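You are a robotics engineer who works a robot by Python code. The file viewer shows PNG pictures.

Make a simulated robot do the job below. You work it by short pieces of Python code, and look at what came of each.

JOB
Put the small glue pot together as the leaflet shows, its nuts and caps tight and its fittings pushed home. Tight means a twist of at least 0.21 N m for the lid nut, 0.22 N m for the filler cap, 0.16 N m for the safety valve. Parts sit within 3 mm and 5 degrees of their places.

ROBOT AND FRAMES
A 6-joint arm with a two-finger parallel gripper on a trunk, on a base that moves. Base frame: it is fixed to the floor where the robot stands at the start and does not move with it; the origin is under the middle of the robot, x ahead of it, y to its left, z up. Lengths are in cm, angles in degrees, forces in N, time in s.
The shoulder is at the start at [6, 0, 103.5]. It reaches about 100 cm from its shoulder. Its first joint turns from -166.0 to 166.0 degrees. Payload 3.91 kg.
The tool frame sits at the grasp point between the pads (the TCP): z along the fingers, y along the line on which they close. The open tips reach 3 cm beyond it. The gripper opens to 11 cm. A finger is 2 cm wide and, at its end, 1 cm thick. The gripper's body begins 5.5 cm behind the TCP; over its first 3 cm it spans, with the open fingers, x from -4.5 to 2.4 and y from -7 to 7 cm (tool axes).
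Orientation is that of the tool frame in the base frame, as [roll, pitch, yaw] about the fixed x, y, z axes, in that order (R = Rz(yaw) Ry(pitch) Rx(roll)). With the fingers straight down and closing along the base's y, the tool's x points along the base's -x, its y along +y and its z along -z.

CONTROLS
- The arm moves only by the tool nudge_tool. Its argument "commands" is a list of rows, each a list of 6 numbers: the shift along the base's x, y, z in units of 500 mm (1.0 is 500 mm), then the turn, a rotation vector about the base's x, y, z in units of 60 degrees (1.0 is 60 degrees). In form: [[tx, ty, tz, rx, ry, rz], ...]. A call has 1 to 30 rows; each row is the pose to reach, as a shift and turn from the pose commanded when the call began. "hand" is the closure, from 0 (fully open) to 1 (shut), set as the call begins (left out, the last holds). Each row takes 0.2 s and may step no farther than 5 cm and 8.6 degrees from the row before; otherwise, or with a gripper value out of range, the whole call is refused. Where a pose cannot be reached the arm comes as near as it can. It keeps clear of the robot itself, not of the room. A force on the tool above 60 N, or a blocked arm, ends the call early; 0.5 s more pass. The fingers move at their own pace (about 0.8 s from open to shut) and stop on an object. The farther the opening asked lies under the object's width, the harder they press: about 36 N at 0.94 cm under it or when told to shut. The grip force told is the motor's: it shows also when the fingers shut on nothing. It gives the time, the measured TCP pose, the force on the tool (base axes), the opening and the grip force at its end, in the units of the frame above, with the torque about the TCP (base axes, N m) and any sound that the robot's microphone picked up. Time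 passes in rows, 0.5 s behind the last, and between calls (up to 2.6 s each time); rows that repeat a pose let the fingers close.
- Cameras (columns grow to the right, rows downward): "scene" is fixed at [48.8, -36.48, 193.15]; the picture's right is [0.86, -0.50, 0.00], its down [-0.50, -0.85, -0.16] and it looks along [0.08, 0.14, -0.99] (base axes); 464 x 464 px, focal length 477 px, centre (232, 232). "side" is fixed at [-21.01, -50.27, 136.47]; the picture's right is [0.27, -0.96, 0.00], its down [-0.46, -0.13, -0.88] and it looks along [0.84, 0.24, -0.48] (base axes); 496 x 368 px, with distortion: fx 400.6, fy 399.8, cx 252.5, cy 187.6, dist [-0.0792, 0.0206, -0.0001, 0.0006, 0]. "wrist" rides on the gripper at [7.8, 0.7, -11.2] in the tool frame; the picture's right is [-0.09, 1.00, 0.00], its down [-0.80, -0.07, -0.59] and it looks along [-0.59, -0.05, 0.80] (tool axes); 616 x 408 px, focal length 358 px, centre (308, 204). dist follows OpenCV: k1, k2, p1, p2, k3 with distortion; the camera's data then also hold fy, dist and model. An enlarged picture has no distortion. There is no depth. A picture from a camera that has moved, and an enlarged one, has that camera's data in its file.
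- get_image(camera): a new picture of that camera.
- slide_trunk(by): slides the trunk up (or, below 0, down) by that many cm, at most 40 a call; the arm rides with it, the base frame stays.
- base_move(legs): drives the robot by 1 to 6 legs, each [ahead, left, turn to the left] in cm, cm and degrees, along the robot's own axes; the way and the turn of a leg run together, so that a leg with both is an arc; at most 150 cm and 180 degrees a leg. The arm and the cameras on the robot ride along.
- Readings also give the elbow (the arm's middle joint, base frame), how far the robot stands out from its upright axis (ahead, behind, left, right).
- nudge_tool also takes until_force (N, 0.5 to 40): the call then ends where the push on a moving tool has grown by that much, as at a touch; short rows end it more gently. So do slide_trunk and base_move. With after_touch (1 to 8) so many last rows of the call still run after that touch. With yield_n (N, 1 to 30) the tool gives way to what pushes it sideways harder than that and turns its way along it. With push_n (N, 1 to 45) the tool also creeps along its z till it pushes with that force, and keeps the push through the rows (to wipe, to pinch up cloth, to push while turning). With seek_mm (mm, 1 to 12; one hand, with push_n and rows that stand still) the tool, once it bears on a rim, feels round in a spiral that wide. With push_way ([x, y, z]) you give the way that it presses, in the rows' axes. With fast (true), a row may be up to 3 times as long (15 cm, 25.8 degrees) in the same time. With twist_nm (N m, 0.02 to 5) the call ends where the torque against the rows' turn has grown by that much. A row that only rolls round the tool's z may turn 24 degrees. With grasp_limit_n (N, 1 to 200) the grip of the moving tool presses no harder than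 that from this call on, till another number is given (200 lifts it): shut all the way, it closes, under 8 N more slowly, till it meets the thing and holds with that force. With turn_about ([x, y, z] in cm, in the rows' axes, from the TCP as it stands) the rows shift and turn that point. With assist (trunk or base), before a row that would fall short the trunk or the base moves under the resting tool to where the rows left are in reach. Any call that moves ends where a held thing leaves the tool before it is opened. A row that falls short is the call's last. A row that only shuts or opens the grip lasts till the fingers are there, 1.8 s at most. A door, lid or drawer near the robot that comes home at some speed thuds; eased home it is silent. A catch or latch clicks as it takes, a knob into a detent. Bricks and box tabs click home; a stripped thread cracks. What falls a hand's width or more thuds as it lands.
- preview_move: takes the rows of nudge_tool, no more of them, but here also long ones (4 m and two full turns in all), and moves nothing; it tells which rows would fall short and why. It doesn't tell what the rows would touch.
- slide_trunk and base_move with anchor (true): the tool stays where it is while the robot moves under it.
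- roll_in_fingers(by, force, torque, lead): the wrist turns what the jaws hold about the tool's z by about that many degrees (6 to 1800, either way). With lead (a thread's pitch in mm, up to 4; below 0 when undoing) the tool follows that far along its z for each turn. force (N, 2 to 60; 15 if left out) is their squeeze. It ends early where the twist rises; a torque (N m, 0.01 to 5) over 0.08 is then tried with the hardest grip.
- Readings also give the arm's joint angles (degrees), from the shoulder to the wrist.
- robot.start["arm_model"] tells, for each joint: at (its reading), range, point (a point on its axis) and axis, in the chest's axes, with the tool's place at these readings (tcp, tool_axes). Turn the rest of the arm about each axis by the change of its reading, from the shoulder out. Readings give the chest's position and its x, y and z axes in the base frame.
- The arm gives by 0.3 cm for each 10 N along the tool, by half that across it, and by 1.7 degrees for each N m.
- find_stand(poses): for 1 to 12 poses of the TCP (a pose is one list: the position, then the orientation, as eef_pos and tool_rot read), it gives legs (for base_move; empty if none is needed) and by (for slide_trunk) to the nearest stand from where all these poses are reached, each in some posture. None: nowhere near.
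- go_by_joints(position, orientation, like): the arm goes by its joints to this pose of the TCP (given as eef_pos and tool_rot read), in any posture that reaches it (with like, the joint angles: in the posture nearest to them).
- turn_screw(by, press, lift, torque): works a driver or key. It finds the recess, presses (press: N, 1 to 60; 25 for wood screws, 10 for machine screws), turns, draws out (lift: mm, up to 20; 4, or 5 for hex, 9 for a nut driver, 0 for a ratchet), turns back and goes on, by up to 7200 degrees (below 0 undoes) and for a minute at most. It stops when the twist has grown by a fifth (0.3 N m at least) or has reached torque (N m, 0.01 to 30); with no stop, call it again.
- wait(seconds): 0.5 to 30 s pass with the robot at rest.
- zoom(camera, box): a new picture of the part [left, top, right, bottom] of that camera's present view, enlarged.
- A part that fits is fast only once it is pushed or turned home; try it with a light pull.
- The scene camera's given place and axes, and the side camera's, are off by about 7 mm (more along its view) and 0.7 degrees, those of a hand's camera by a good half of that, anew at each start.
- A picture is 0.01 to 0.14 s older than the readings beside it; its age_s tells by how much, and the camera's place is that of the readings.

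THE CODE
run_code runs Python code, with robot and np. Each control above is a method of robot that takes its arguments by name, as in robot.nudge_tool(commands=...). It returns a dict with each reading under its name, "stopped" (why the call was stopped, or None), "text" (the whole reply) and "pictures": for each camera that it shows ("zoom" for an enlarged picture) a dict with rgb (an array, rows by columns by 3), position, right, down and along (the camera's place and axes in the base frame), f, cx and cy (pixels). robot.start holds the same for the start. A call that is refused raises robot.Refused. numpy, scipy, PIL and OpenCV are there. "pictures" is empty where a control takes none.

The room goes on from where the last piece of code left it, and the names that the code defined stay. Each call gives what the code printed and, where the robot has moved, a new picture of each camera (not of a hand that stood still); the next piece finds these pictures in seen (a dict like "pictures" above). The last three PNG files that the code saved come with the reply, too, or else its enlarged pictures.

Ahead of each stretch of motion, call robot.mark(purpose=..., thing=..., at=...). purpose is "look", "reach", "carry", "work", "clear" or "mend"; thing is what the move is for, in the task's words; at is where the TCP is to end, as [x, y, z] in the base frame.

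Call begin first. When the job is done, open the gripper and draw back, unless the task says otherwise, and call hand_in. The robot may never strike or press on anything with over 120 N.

Request:
begin()

```text
The code runs in /workdir/runs/start0.
time: 0.0
eef_pos: [43.91, 1.2, 115.47]
tool_rot: [180.0, 0.0, -180.0]
ft_force: [-0.6, 0.1, 0.3]
moment: [0.02, 0.03, 0.01]
gripper_width: 11.01
grasp_force: 0.1
joint angles: [-11.7, 10.0, 0.0, 89.3, 0.0, 80.7, 11.7]
elbow: [8.6, 0.65, 146.76]
trunk travel left (down, up): [-45.0, 9.0]
robot x, y, heading: [0.41, -0.24, 0.2]
stands out: [48.3, 28.0, 28.0, 28.0]
chest position: [-0.04, 0.09, 103.39]
chest axes: [[1.0, 0.0, -0.0004], [0.0, 1.0, -0.0001], [0.0004, 0.0001, 1.0]]
at 0 s; pictures: scene, wrist, side
```

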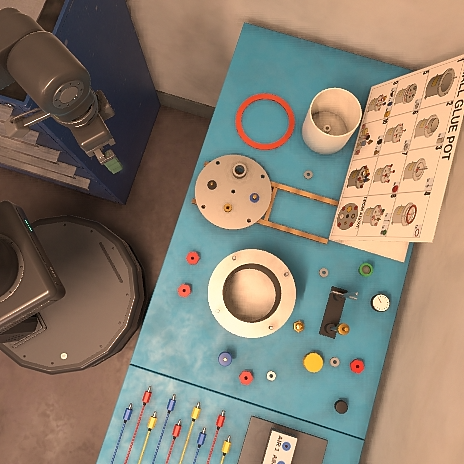

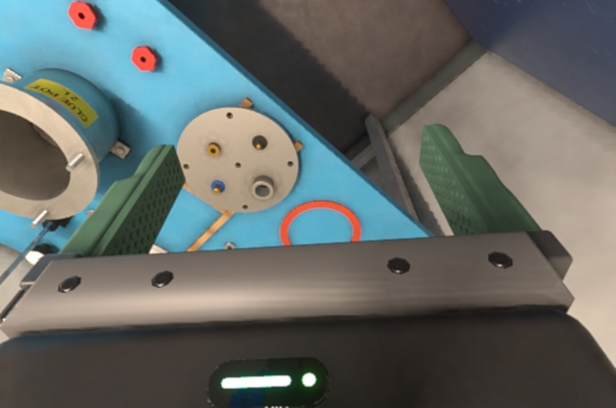

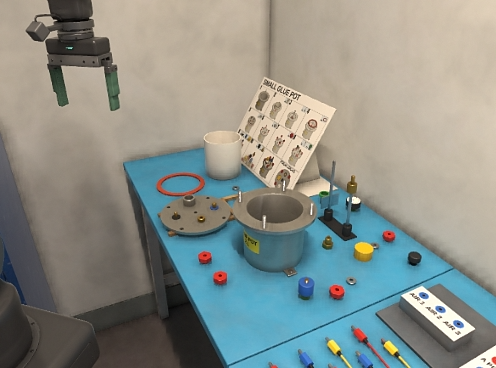

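```python
import numpy as np, cv2
from PIL import Image
print(robot.start.keys())
print(robot.start['arm_model'])
for k,v in robot.start['pictures'].items():
    print(k,{a:b for a,b in v.items() if a!='rgb'})
z=robot.zoom(camera='scene',box=[325,50,464,260])
print(z['text'])
p=z['pictures']['zoom']
print(p['rgb'].shape,{a:b for a,b in p.items() if a!='rgb'})
Image.fromarray(p['rgb']).save('leaf_scene.png')
z=robot.zoom(camera='side',box=[230,70,345,195])
p=z['pictures']['zoom']
print(p['rgb'].shape)
Image.fromarray(p['rgb']).save('leaf_side.png')
```

```text
dict_keys(['stopped', 'text', 'time', 'eef_pos', 'tool_rot', 'ft_force', 'moment', 'gripper_width', 'grasp_force', 'joint angles', 'elbow', 'trunk travel left (down, up)', 'robot x, y, heading', 'stands out', 'chest position', 'chest axes', 'pictures', 'arm_model'])
{'at': [-11.7, 9.96, 0.0, 89.32, 0.0, 80.72, 11.7], 'range': [[-164.0, 164.0], [-84.0, 118.0], [0.0, 0.0], [2.0, 152.0], [-164.0, 164.0], [-115.0, 115.0], [-172.0, 172.0]], 'point': [[5.97, -0.01, -17.99], [5.96, -0.01, 0.01], [8.14, 0.44, 12.72], [8.4, 0.5, 43.23], [18.75, 2.64, 36.44], [43.73, 1.17, 32.51], [43.73, 1.17, 25.51]], 'axis': [[0.0004, 0.0001, -1.0], [-0.2028, 0.9792, 0.0], [0.0, 0.0, 0.0], [-0.2028, 0.9792, 0.0], [0.9665, 0.2002, -0.1609], [-0.2028, 0.9792, 0.0], [0.0005, 0.0001, -1.0]], 'slides': [False, False, False, False, False, False, False], 'tcp': [43.74, 1.17, 12.01], 'tool_axes': [[-1.0, -0.0001, -0.0005], [-0.0001, 1.0, 0.0001], [0.0005, 0.0001, -1.0]]}
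scene {'position': array([ 48.8 , -36.48, 193.15]), 'right': array([ 0.8634, -0.5046,  0.    ]), 'down': array([-0.4978, -0.8518, -0.1634]), 'along': array([ 0.0825,  0.1411, -0.9866]), 'f': 477.4, 'cx': 232.0, 'cy': 232.0, 'age_s': 0.042}
wrist {'position': array([ 35.91,   1.99, 126.51]), 'right': array([ 0.0895,  0.996 , -0.001 ]), 'down': array([ 0.8013, -0.0714,  0.594 ]), 'along': array([ 0.5916, -0.054 , -0.8044]), 'f': 358.4, 'cx': 308.0, 'cy': 204.0, 'age_s': 0.03}
side {'position': array([-21.01, -50.27, 136.47]), 'right': array([ 0.272 , -0.9623,  0.    ]), 'down': array([-0.4611, -0.1304, -0.8777]), 'along': array([ 0.8446,  0.2388, -0.4792]), 'f': 400.6, 'cx': 252.5, 'cy': 187.6, 'fy': 399.8, 'dist': array([-0.0792,  0.0206, -0.0001,  0.0006,  0.    ]), 'model': 'radial', 'age_s': 0.039}
2.21 times; it has an f, cx and cy of its own
(464, 464, 3) {'position': array([ 48.8 , -36.48, 193.15]), 'right': array([ 0.8634, -0.5046,  0.    ]), 'down': array([-0.4978, -0.8518, -0.1634]), 'along': array([ 0.0825,  0.1411, -0.9866]), 'f': 1054.8, 'cx': -48.6, 'cy': 402.1, 'age_s': 0.042}
(369, 496, 3)
at 0 s; pictures: leaf_scene.png, leaf_side.png
```

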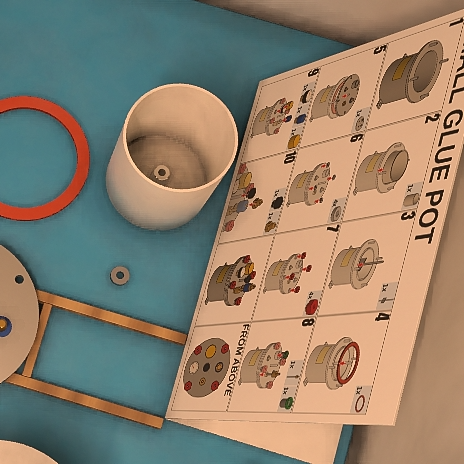

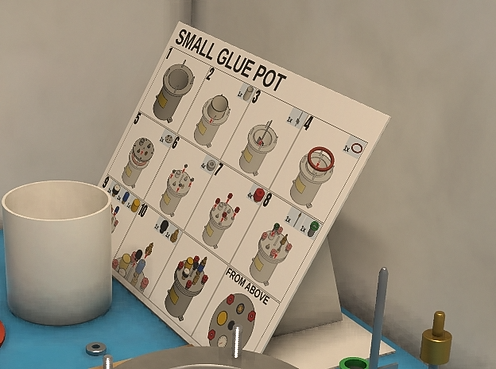

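```python
def zoom(cam,box):
    return robot.zoom(camera=cam,box=[float(b) for b in box])['pictures']['zoom']
def ray(p,u,v):
    x=(u-p['cx'])/p['f']; y=(v-p['cy'])/p.get('fy',p['f'])
    if 'dist' in p and p['dist'] is not None:
        K=np.array([[p['f'],0,p['cx']],[0,p.get('fy',p['f']),p['cy']],[0,0,1.]])
        x,y=cv2.undistortPoints(np.array([[[u,v]]],float),K,np.array(p['dist'],float))[0,0]
    d=np.array(p['along'])+x*np.array(p['right'])+y*np.array(p['down'])
    return np.array(p['position'],float),d/np.linalg.norm(d)
def proj(p,X):
    X=np.asarray(X,float)-p['position']
    z=X@p['along']; x=X@p['right']/z; y=X@p['down']/z
    if 'dist' in p and p['dist'] is not None:
        k1,k2,p1,p2,k3=p['dist']; r2=x*x+y*y; s=1+k1*r2+k2*r2*r2+k3*r2**3
        x,y=x*s+2*p1*x*y+p2*(r2+2*x*x), y*s+p1*(r2+2*y*y)+2*p2*x*y
    return np.stack([p['cx']+p['f']*x,p['cy']+p.get('fy',p['f'])*y],-1)
def onz(p,u,v,z):
    o,d=ray(p,u,v); return o+d*(z-o[2])/d[2]
def tri(obs):
    A=np.zeros((3,3));b=np.zeros(3)
    rs=[ray(*o) for o in obs]
    for o,d in rs:
        M=np.eye(3)-np.outer(d,d);A+=M;b+=M@o
    X=np.linalg.solve(A,b)
    return X,[np.linalg.norm(np.cross(X-o,d)) for o,d in rs]
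S0=robot.start['pictures']
def mosaic(cam,box,scale=6):
    # undistorted mosaic at 'scale'
    base=S0[cam] if cam!='wrist' else None
    H,W=(464,464) if cam=='scene' else ((368,496) if cam=='side' else (408,616))
    tw,th=W/scale,H/scale
    l,t,r,b=box
    out=np.zeros((int((b-t)*scale),int((r-l)*scale),3),np.uint8)
    nx=max(1,int(np.ceil((r-l)/(tw*0.9)))); ny=max(1,int(np.ceil((b-t)/(th*0.9))))
    tiles=[]
    for x0 in np.linspace(l,max(l,r-tw),nx):
        for y0 in np.linspace(t,max(t,b-th),ny):
            x0=min(max(0,x0),W-tw); y0=min(max(0,y0),H-th)
            tiles.append(zoom(cam,[x0,y0,x0+tw,y0+th]))
    return tiles
def render(tiles,P):
    # P: HxWx3 world points
    acc=np.zeros(P.shape[:2]+(3,));w=np.zeros(P.shape[:2])
    for p in tiles:
        uv=proj(p,P.reshape(-1,3)).reshape(P.shape[:2]+(2,)).astype(np.float32)
        im=cv2.remap(p['rgb'],uv[...,0]-0.5,uv[...,1]-0.5,cv2.INTER_CUBIC).astype(float)
        h,ww=p['rgb'].shape[:2]
        m=np.clip(np.minimum(np.minimum(uv[...,0]-2,ww-2-uv[...,0]),np.minimum(uv[...,1]-2,h-2-uv[...,1])),0,30)
        acc+=im*m[...,None];w+=m
    return (acc/np.maximum(w,1e-6)[...,None]).clip(0,255).astype(np.uint8)
ts=mosaic('scene',[325,50,464,260])
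td=mosaic('side',[230,70,345,195])
zs=zoom('scene',[325,50,464,260]); zd=zoom('side',[230,70,345,195])
# leaflet corners
TR,e=tri([(zs,396,425),(zd,390,116)]);print(TR,e)
BRs=(166,418)
print(onz(zs,166,418,75), onz(zs,260,81,75))
print(ts[0]['f'],td[0]['f'],td[0]['rgb'].shape)
```

```text
[ 88.39220504 -44.03386456 102.91411875] [np.float64(0.6572266704464006), np.float64(0.6572266704464061)]
[ 78.74244763 -33.42207025  75.        ] [110.17186972  -4.60194685  75.        ]
2865.6 2371.3 (369, 496, 3)
at 0 s; pictures: 017_zoom.png, 018_zoom.png, 019_zoom.png
```

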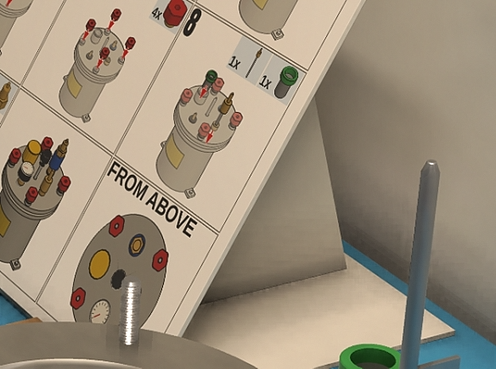

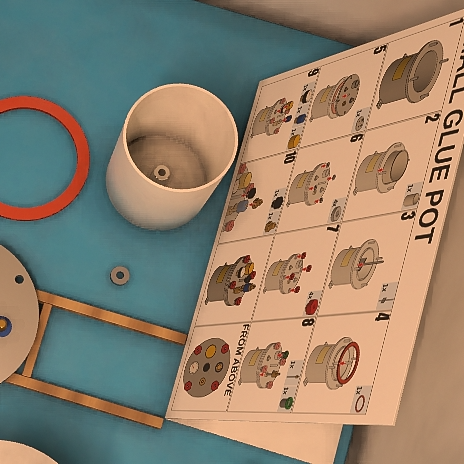

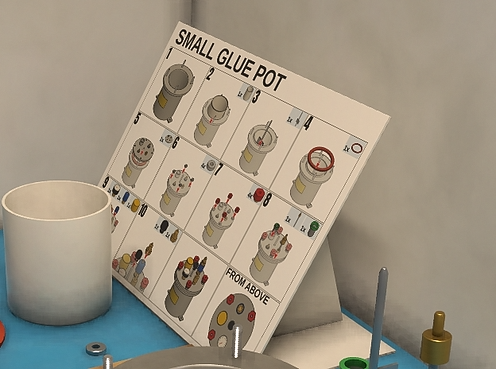

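```python
W1,e=tri([(zs,119.5,275),(zd,96,347)]);print(W1,e)
zt=W1[2]
BL=onz(zs,260,81,zt);BR=onz(zs,166,418,zt)
print(BL,BR,np.linalg.norm(BL-BR),np.linalg.norm(TR-BR),(BL-BR)@(TR-BR))
ex=(BR-BL);ey=(BR-TR); TLc=TR-ex
def sheet(tiles,u0,u1,v0,v1,s=30):
    w=int((u1-u0)*np.linalg.norm(ex)*s);h=int((v1-v0)*np.linalg.norm(ey)*s)
    U,V=np.meshgrid(np.linspace(u0,u1,w),np.linspace(v0,v1,h))
    return render(tiles,TLc+U[...,None]*ex+V[...,None]*ey)
Image.fromarray(sheet(ts,-0.02,1.02,-0.02,1.02,36)).save('a.png')
Image.fromarray(sheet(td,-0.1,1.05,-0.05,1.1,32)).save('b.png')
```

```text
[ 82.25954422 -16.3158279   77.13621459] [np.float64(0.5842146466241971), np.float64(0.5842146466242006)]
[109.0622338   -5.17831894  77.13621459] [ 78.20107232 -33.47735924  77.13621459] 41.871792060697665 29.661411517164048 15.771223234086676
at 0 s; pictures: a.png, b.png
```

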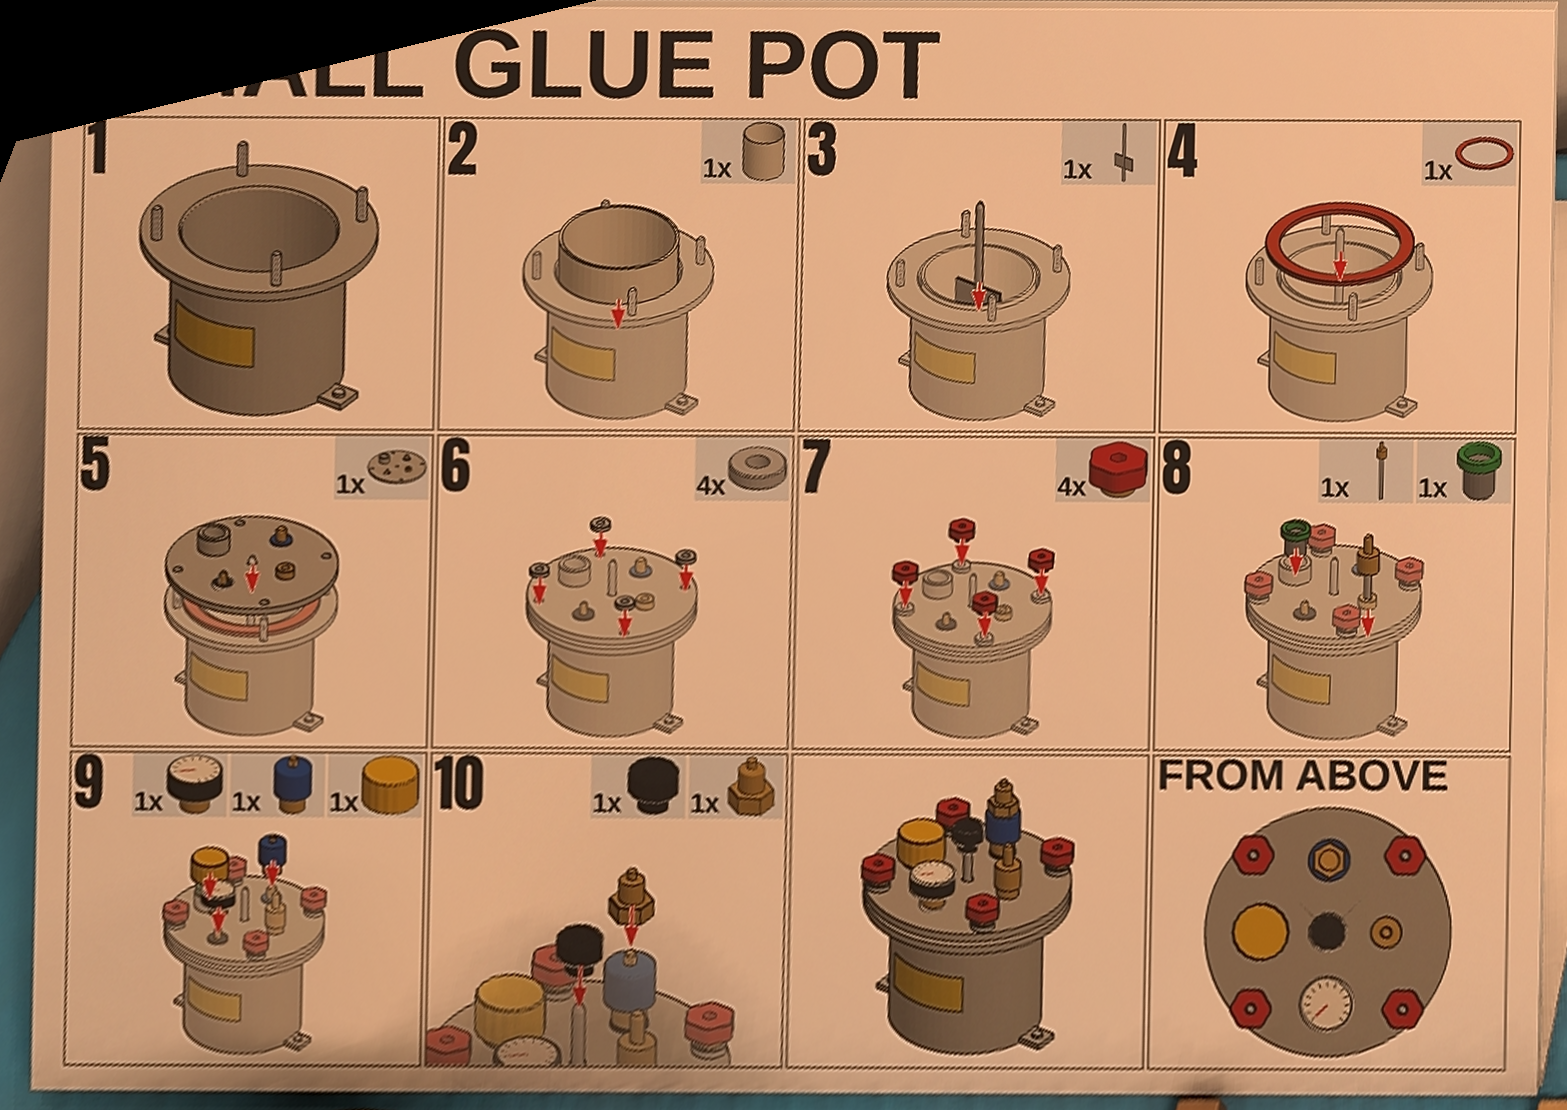

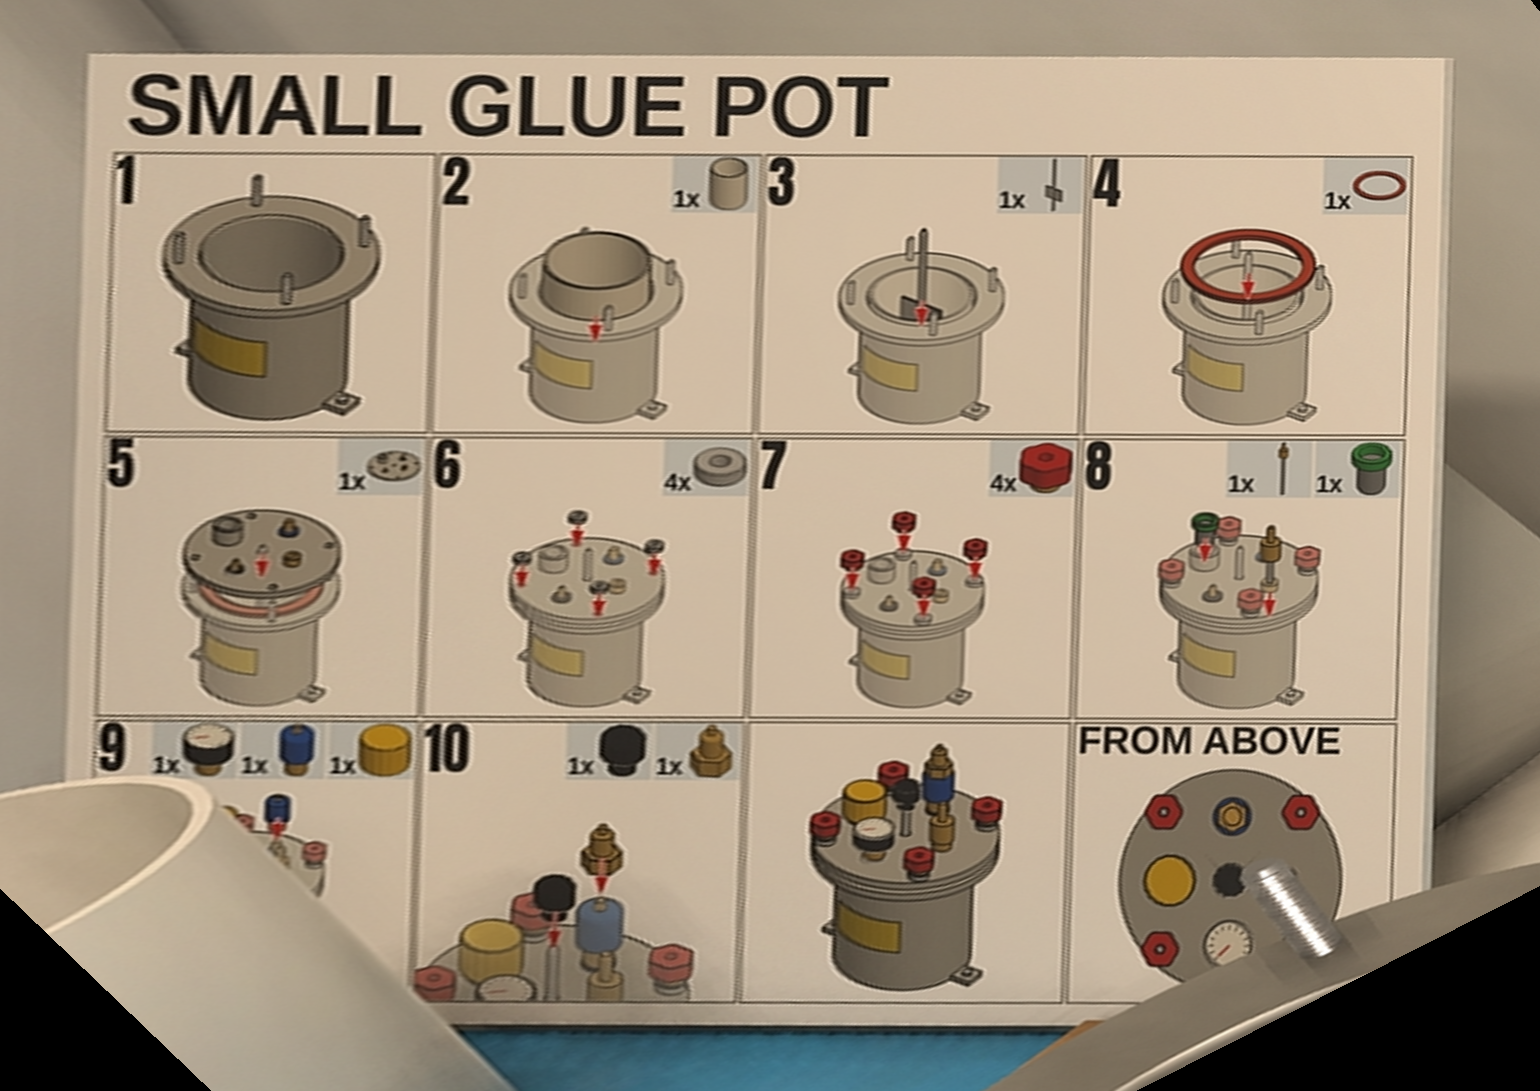

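```python
def view(cam,box,scale=6,name=None):
    tiles=mosaic(cam,box,6)
    base=dict(tiles[0]); 
    H,W=(464,464) if cam=='scene' else ((368,496) if cam=='side' else (408,616))
    f0={'scene':477.4,'side':400.6,'wrist':358.4}[cam]; c0={'scene':(232,232),'side':(252.5,187.6),'wrist':(308,204)}[cam]
    l,t,r,b=box
    p={k:base[k] for k in ('position','right','down','along')}
    p['f']=f0*scale;p['cx']=(c0[0]-l)*scale;p['cy']=(c0[1]-t)*scale
    U,V=np.meshgrid(np.arange(int((r-l)*scale))+.5,np.arange(int((b-t)*scale))+.5)
    P=p['position']+50*(p['along']+((U-p['cx'])/p['f'])[...,None]*p['right']+((V-p['cy'])/p['f'])[...,None]*p['down'])
    p['rgb']=render(tiles,P)
    if name: Image.fromarray(p['rgb']).save(name)
    return p
sA=view('scene',[165,230,405,425],6,'a.png')
sB=view('scene',[180,75,380,255],6,'b.png')
dA=view('side',[190,145,440,320],6,'c.png')
```

```text
at 0 s; pictures: a.png, b.png, c.png
```

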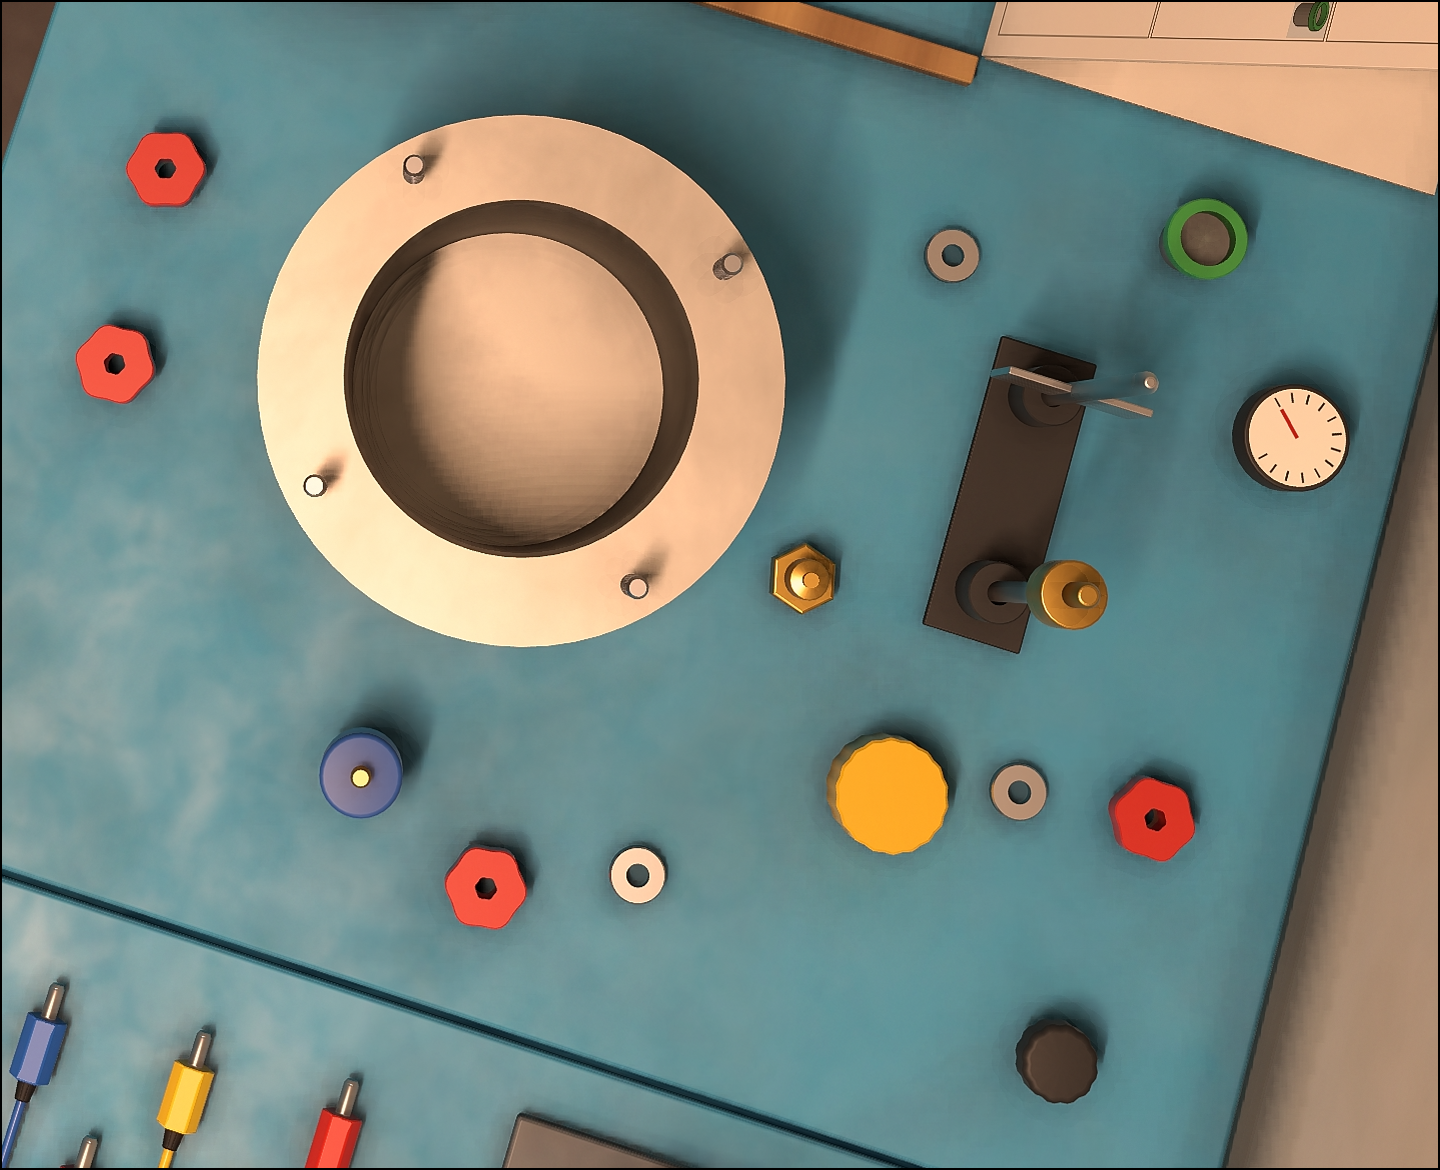

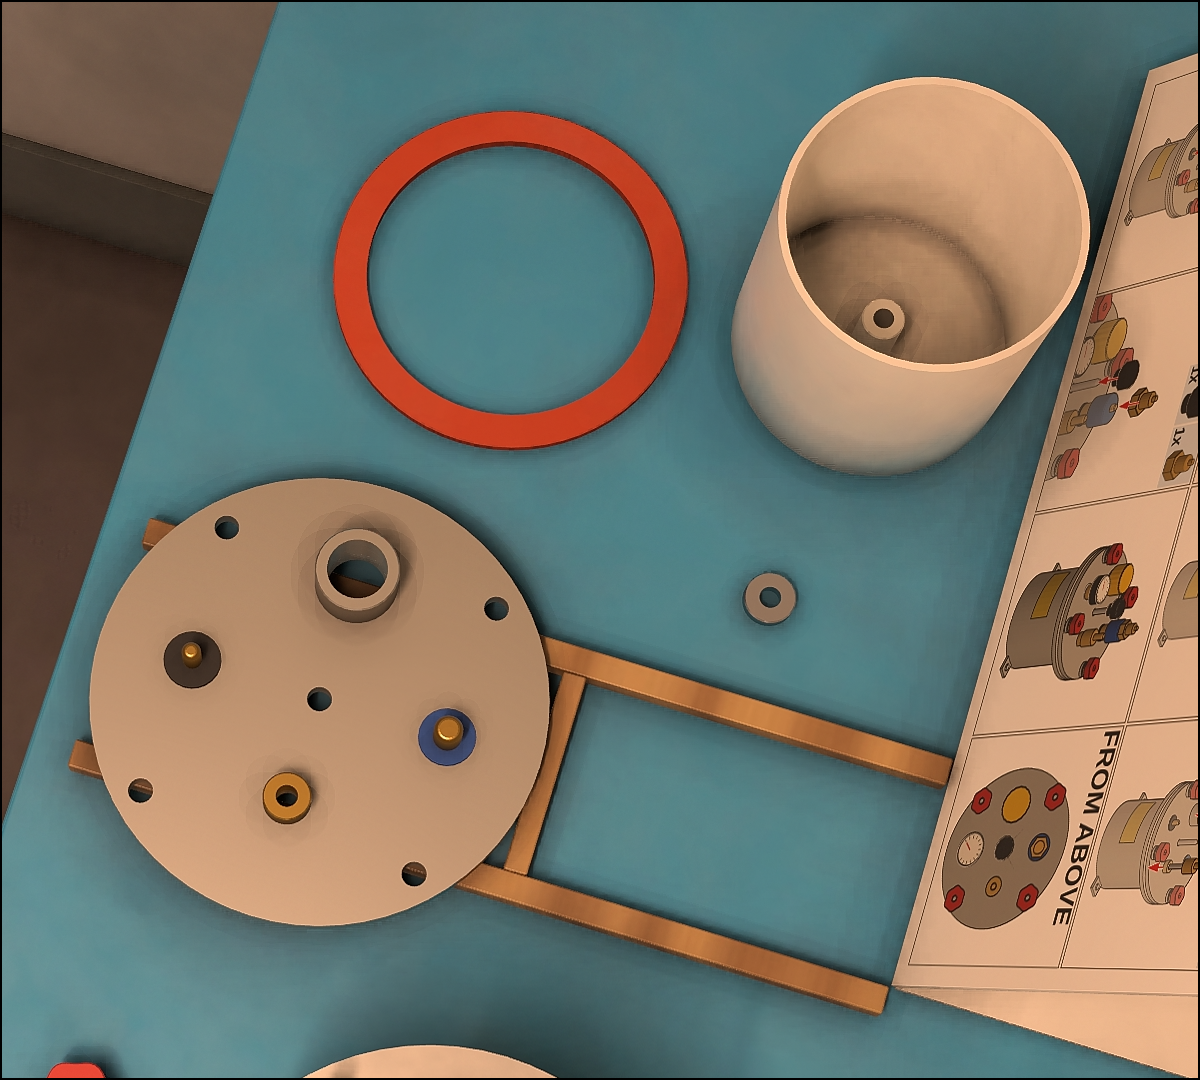

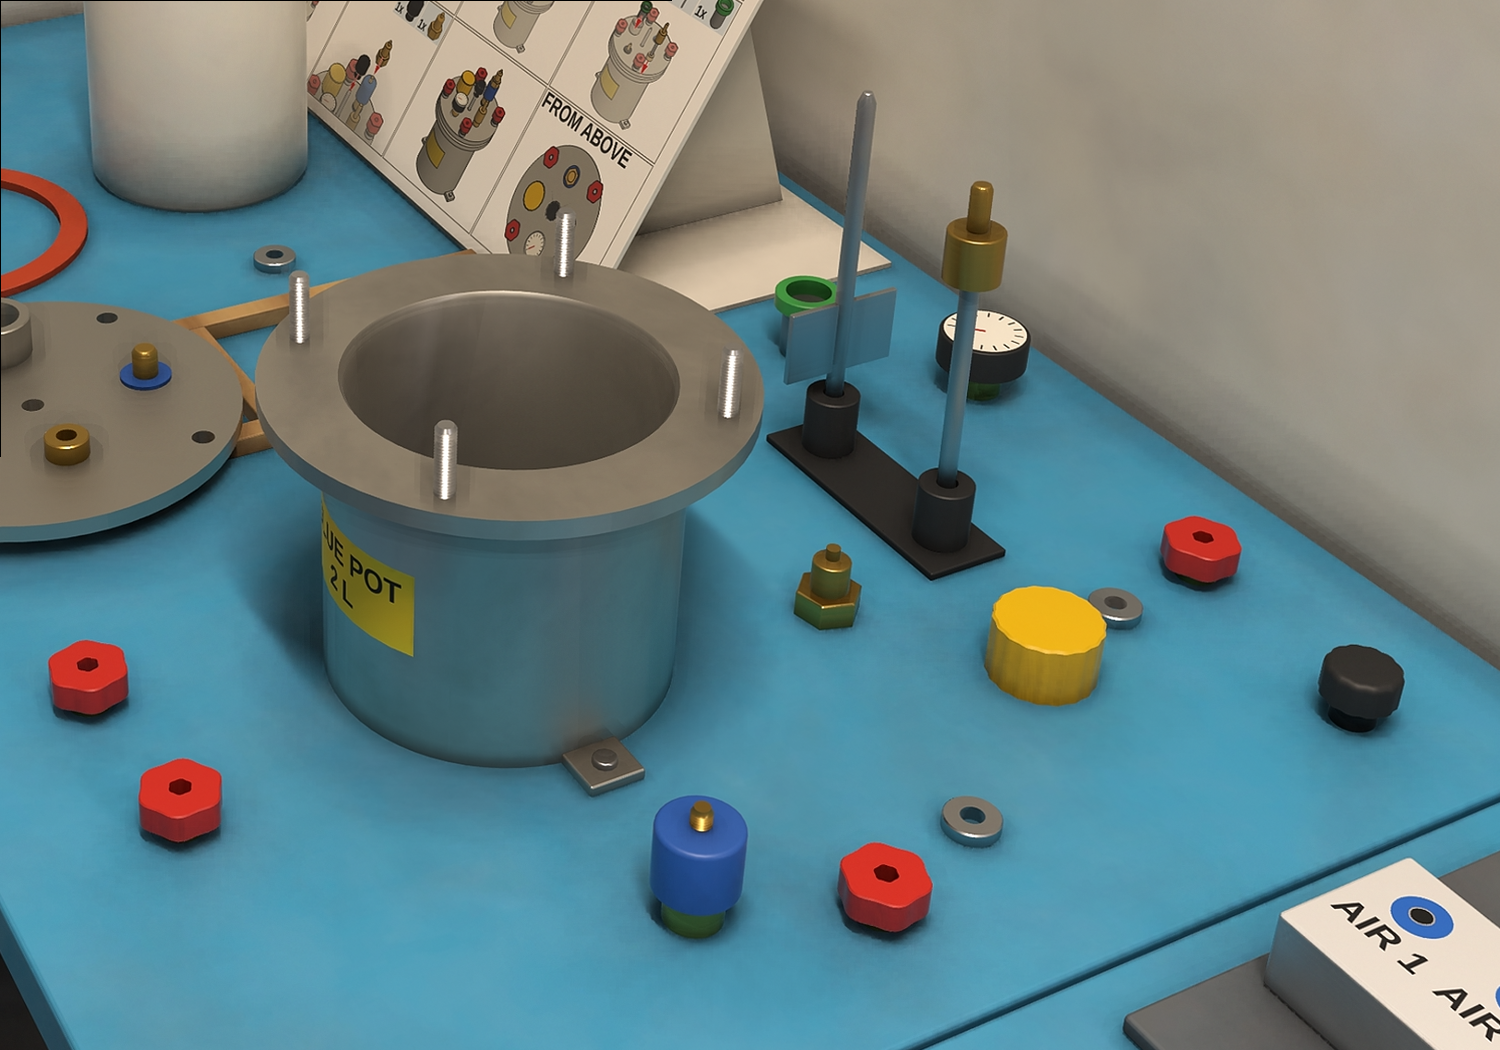

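```python
dB=view('side',[115,120,300,260],6,'a.png')
wA=view('wrist',[0,0,380,270],4,'b.png')
dG=view('side',[15,0,135,125],6,'c.png')
```

```text
at 0 s; pictures: a.png, b.png, c.png
```

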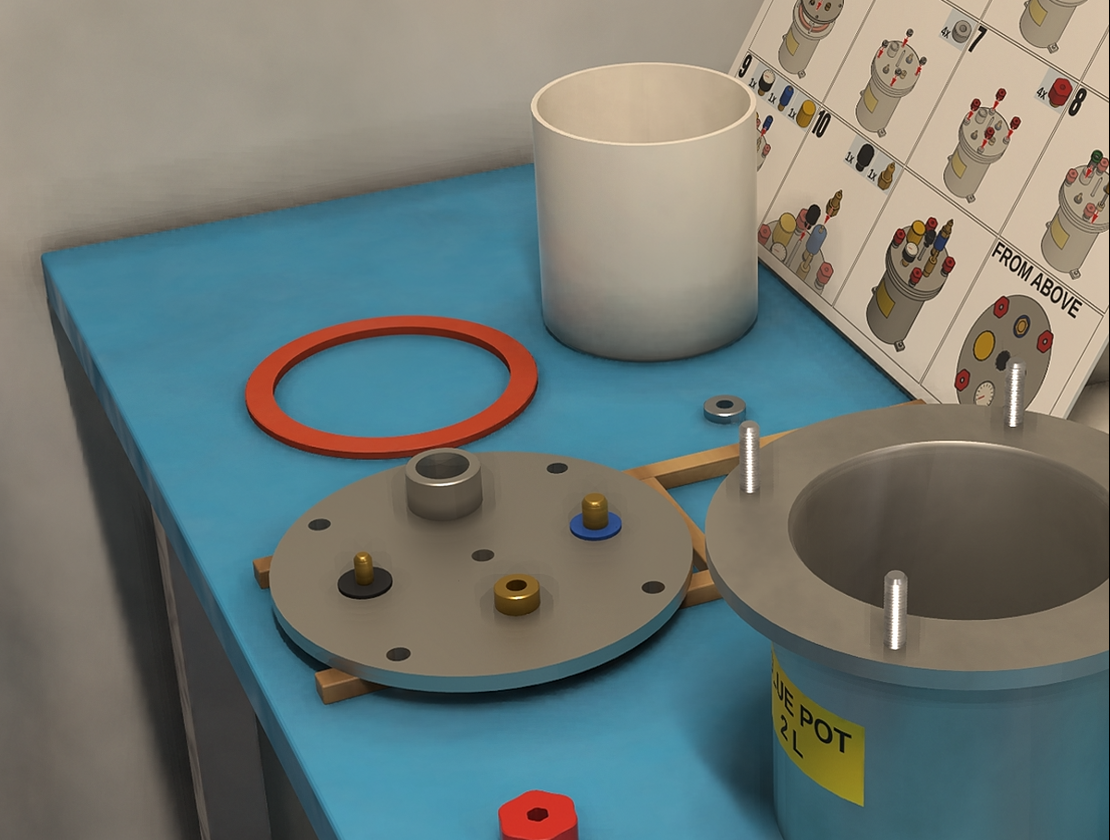

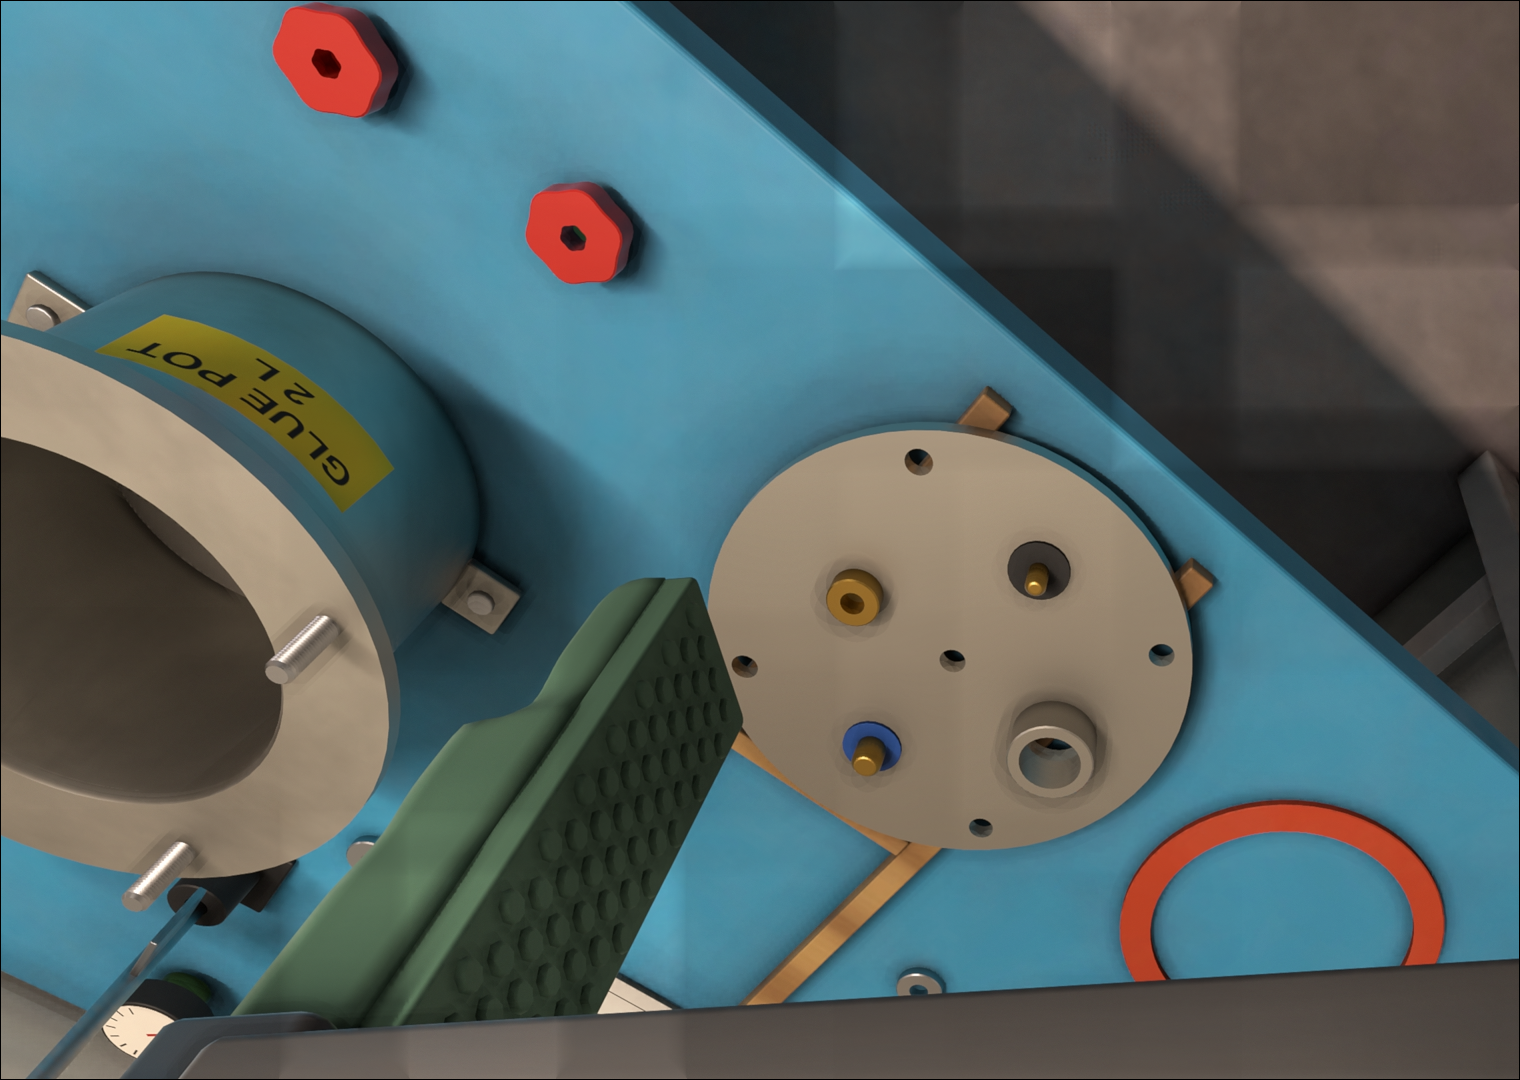

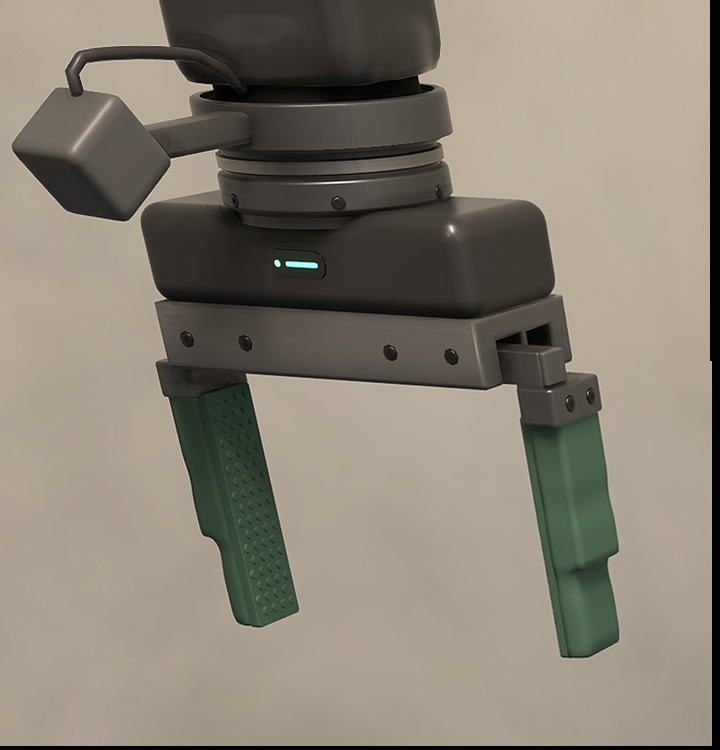

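```python
sG=view('scene',[30,60,170,200],6,'a.png')
wG=view('wrist',[0,80,616,340],2.5,'b.png')
import inspect
print([m for m in dir(robot) if not m.startswith('_')])
for m in ['nudge_tool','roll_in_fingers','preview_move','find_stand','go_by_joints','base_move','mark','zoom']:
    try: print(m,inspect.signature(getattr(robot,m)))
    except Exception as e: print(m,e)
```

```text
['Refused', 'start']
nudge_tool (**given)
roll_in_fingers (**given)
preview_move (**given)
find_stand (**given)
go_by_joints (**given)
base_move (**given)
mark (**given)
zoom (**given)
at 0 s; pictures: a.png, b.png
```

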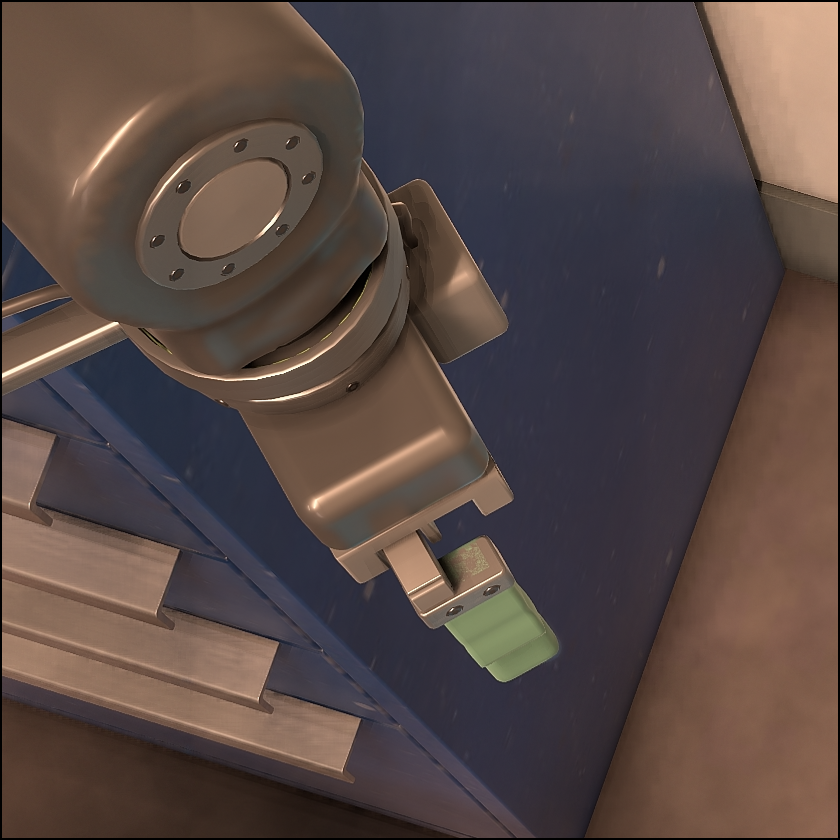

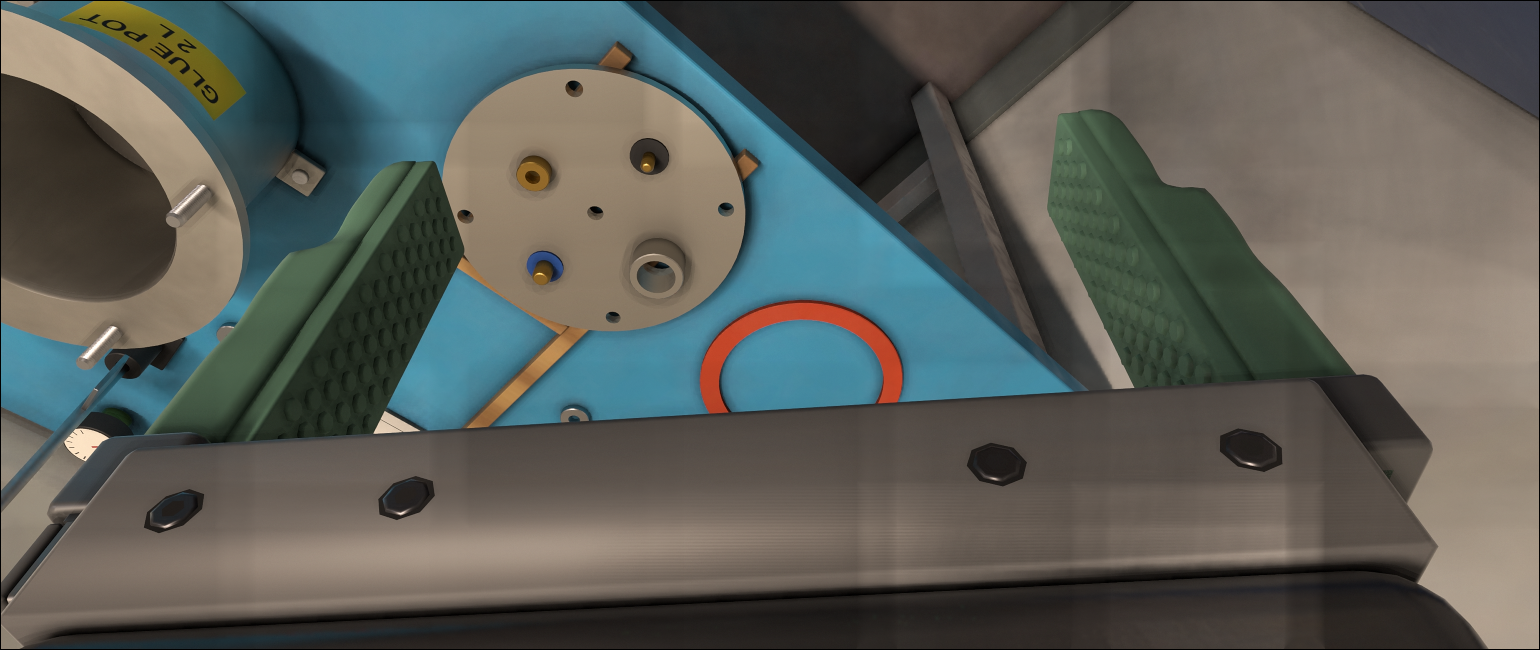

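```python
from scipy.spatial.transform import Rotation as Rot
from scipy.optimize import least_squares
def Rrpy(r): return Rot.from_euler('xyz',r,degrees=True).as_matrix()
st=robot.start
def tag(p,cam,state=None):
    p['cam']=cam
    if state is not None: p['tcp']=np.array(state['eef_pos'],float);p['R']=Rrpy(state['tool_rot'])
    return p
for p in (sA,sB,sG): tag(p,'scene',st)
for p in (dA,dB,dG): tag(p,'side',st)
for p in (wA,wG): tag(p,'wrist',st)
OBS={
'sA':[(sA,414,166),(dA,299,276),(dB,750,426),(wA,277,672)],
'sB':[(sA,732,264),(dA,567,216),(dB,1017,366),(wA,134,901)],
'sC':[(sA,638,587),(dA,733,354)],
'sD':[(sA,314,486),(dA,445,427),(dB,896,576)],
'N1':[(sA,165,169),(dA,87,664),(dB,537,814),(wA,572,237)],
'N2':[(sA,114,363),(dA,180,786),(wA,326,63)],
'N3':[(sA,486,888),(dA,886,873)],
'N4':[(sA,1155,819),(dA,1203,537)],
'W1':[(sB,770,597),(dB,724,404),(dA,274,254),(wA,919,989)],
'W3':[(sA,1019,792),(dA,1115,603)],
'W4':[(sA,637,875),(dA,973,815)],
'H1':[(sB,227,527),(dB,319,524),(wA,1161,655)],
'H2':[(sB,496,608),(dB,557,468),(wA,980,827),(dA,107,318)],
'H3':[(sB,414,874),(dB,653,587),(wA,744,666),(dA,203,437)],
'H4':[(sB,140,790),(dB,399,654),(wA,918,461)],
'HC':[(sB,319,699),(dB,483,555),(wA,952,660),(dA,32,405)],
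'gland':[(sB,287,796),(dB,517,585),(wA,852,603)],
'neck':[(sB,357,568),(dB,443,464),(wA,1050,762)],
'nipB':[(sB,449,731),(dB,595,497),(wA,865,766)],
'nipK':[(sB,190,652),(dB,363,555),(wA,1035,588)],
'reg':[(sA,360,777),(dA,702,807)],
'valve':[(sA,811,579),(dA,833,548)],
'dip':[(sA,1086,595),(dA,982,185)],
'stir':[(sA,1151,382),(dA,867,93)],
'gauge':[(sA,1297,437),(dA,986,330)],
'cap':[(sA,891,795),(dA,1049,620)],
'knob':[(sA,1059,1063),(dA,1363,668)],
'strain':[(sA,1207,238),(dA,806,293)],
}
# gripper points, tool frame
TOBS={'fLn':[(wG,434,161),(dG,562,657)],'fRn':[(wG,1058,114),(dG,262,626)],'fRf':[(wG,1048,210),(dG,299,610)],'fLf':[(wG,464,250)],
'b1':[(wG,174,511),(dG,452,357)],'b2':[(wG,406,497),(dG,391,353)],'b3':[(wG,997,464),(dG,246,343)],'b4':[(wG,1251,450),(dG,187,339)]}
CAL={'scene':np.zeros(6),'side':np.zeros(6),'wrist':np.zeros(6)}
def cor(p,C=None):
    C=C or CAL
    c=C[p['cam']];q=dict(p)
    if p['cam']=='wrist':
        R=p['R'];dR=R@Rot.from_rotvec(np.radians(c[3:])).as_matrix()@R.T;dp=R@c[:3]
    else:
        dR=Rot.from_rotvec(np.radians(c[3:])).as_matrix();dp=c[:3]
    q['position']=p['position']+dp
    for k in('right','down','along'):q[k]=dR@p[k]
    return q
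names=list(OBS)
X0=np.array([tri(OBS[n])[0] for n in names])
groups=[['sA','sB','sC','sD'],['N1','N2','N3','N4'],['W1','W3','W4'],['H1','H2','H3','H4','HC']]
def tp(g):
    hw,zt_,a,b,bx,bz=g
    return {'fLn':[hw,-5.5,zt_],'fLf':[-hw,-5.5,zt_],'fRn':[hw,5.5,zt_],'fRf':[-hw,5.5,zt_],'b1':[bx,-a,bz],'b2':[bx,-b,bz],'b3':[bx,b,bz],'b4':[bx,a,bz]}
def res(x):
    C={'scene':x[:6],'side':x[6:12],'wrist':x[12:18]};g=x[18:24];X=dict(zip(names,x[24:].reshape(-1,3)))
    r=[x[:3]/.5,x[3:6]/.5,x[6:9]/.5,x[9:12]/.5,x[12:15]/.3,x[15:18]/.3,[(g[0]-1)/.1,(g[1]-3)/.05]]
    cc={}
    def c(p):
        if id(p) not in cc: cc[id(p)]=cor(p,C)
        return cc[id(p)]
    for n in names:
        for p,u,v in OBS[n]: r.append((proj(c(p),X[n])-[u,v])/1.0)
    T=tp(g)
    for n in TOBS:
        for p,u,v in TOBS[n]: r.append((proj(c(p),p['tcp']+p['R']@T[n])-[u,v])/3)
    for gr in groups:
        z=np.array([X[n][2] for n in gr]);r.append((z-z.mean())/.02)
    return np.concatenate(r)
sol=least_squares(res,np.r_[np.zeros(18),[1,3,5,3,2.4,-6.5],X0.ravel()],loss='soft_l1')
x=sol.x;CAL={'scene':x[:6],'side':x[6:12],'wrist':x[12:18]}
np.set_printoptions(precision=2,suppress=True,linewidth=150)
print(CAL,x[18:24],np.sqrt(np.mean(sol.fun**2)),np.abs(sol.fun).max())
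X=dict(zip(names,x[24:].reshape(-1,3)))
for n in names:print(n,X[n])
print(sol.fun[-48:])
```

```text
{'scene': array([-0.22,  0.81, -0.51, -0.18, -0.15, -0.28]), 'side': array([ 0.09,  0.23, -0.47, -0.37, -0.07, -0.43]), 'wrist': array([-0.1 ,  0.28, -0.44, -0.05, -0.29, -0.48])} [ 0.95  3.    4.56  2.51  2.31 -6.3 ] 0.5757937808994112 4.317675906838133
sA [ 54.9  -26.58  91.71]
sB [ 62.77 -35.27  91.67]
sC [ 54.11 -43.1   91.68]
sD [ 46.24 -34.4   91.7 ]
N1 [ 47.09 -20.32  77.91]
N2 [ 41.5  -26.04  77.9 ]
N3 [ 43.89 -50.86  77.91]
N4 [ 67.59 -61.89  77.91]
W1 [ 82.63 -16.63  76.63]
W3 [ 63.74 -58.58  76.63]
W4 [ 49.18 -53.64  76.63]
H1 [64.41 -2.81 77.82]
H2 [ 72.24 -11.5   77.82]
H3 [ 63.56 -19.36  77.82]
H4 [ 55.69 -10.68  77.82]
HC [ 63.96 -11.08  77.82]
gland [ 60.66 -14.11  78.79]
neck [67.82 -7.59 79.84]
nipB [ 67.65 -15.18  79.4 ]
nipK [60.28 -7.03 79.35]
reg [ 41.99 -44.56  80.96]
valve [ 60.77 -47.19  79.19]
dip [ 67.07 -51.01  93.1 ]
stir [ 72.71 -45.97  93.94]
gauge [ 80.04 -52.25  79.33]
cap [ 59.17 -55.79  78.54]
knob [ 59.41 -67.44  78.51]
strain [ 81.27 -43.86  79.34]
[ 1.55 -0.01  0.6  -0.14 -1.18 -0.75 -0.43  0.04 -0.29 -0.27 -0.84 -0.21  0.27 -0.37  0.65 -0.06 -0.09 -0.1  -0.24  0.19 -0.04  0.2  -0.16  0.14
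 -0.01  0.09 -0.02  0.19  0.04 -0.02  0.29  0.21  0.88 -1.   -0.5   0.62  0.06 -0.21 -0.01  0.16 -0.03  0.    0.03  0.    0.01  0.03 -0.05  0.01]
at 0 s; pictures: none, as the robot has not moved
```

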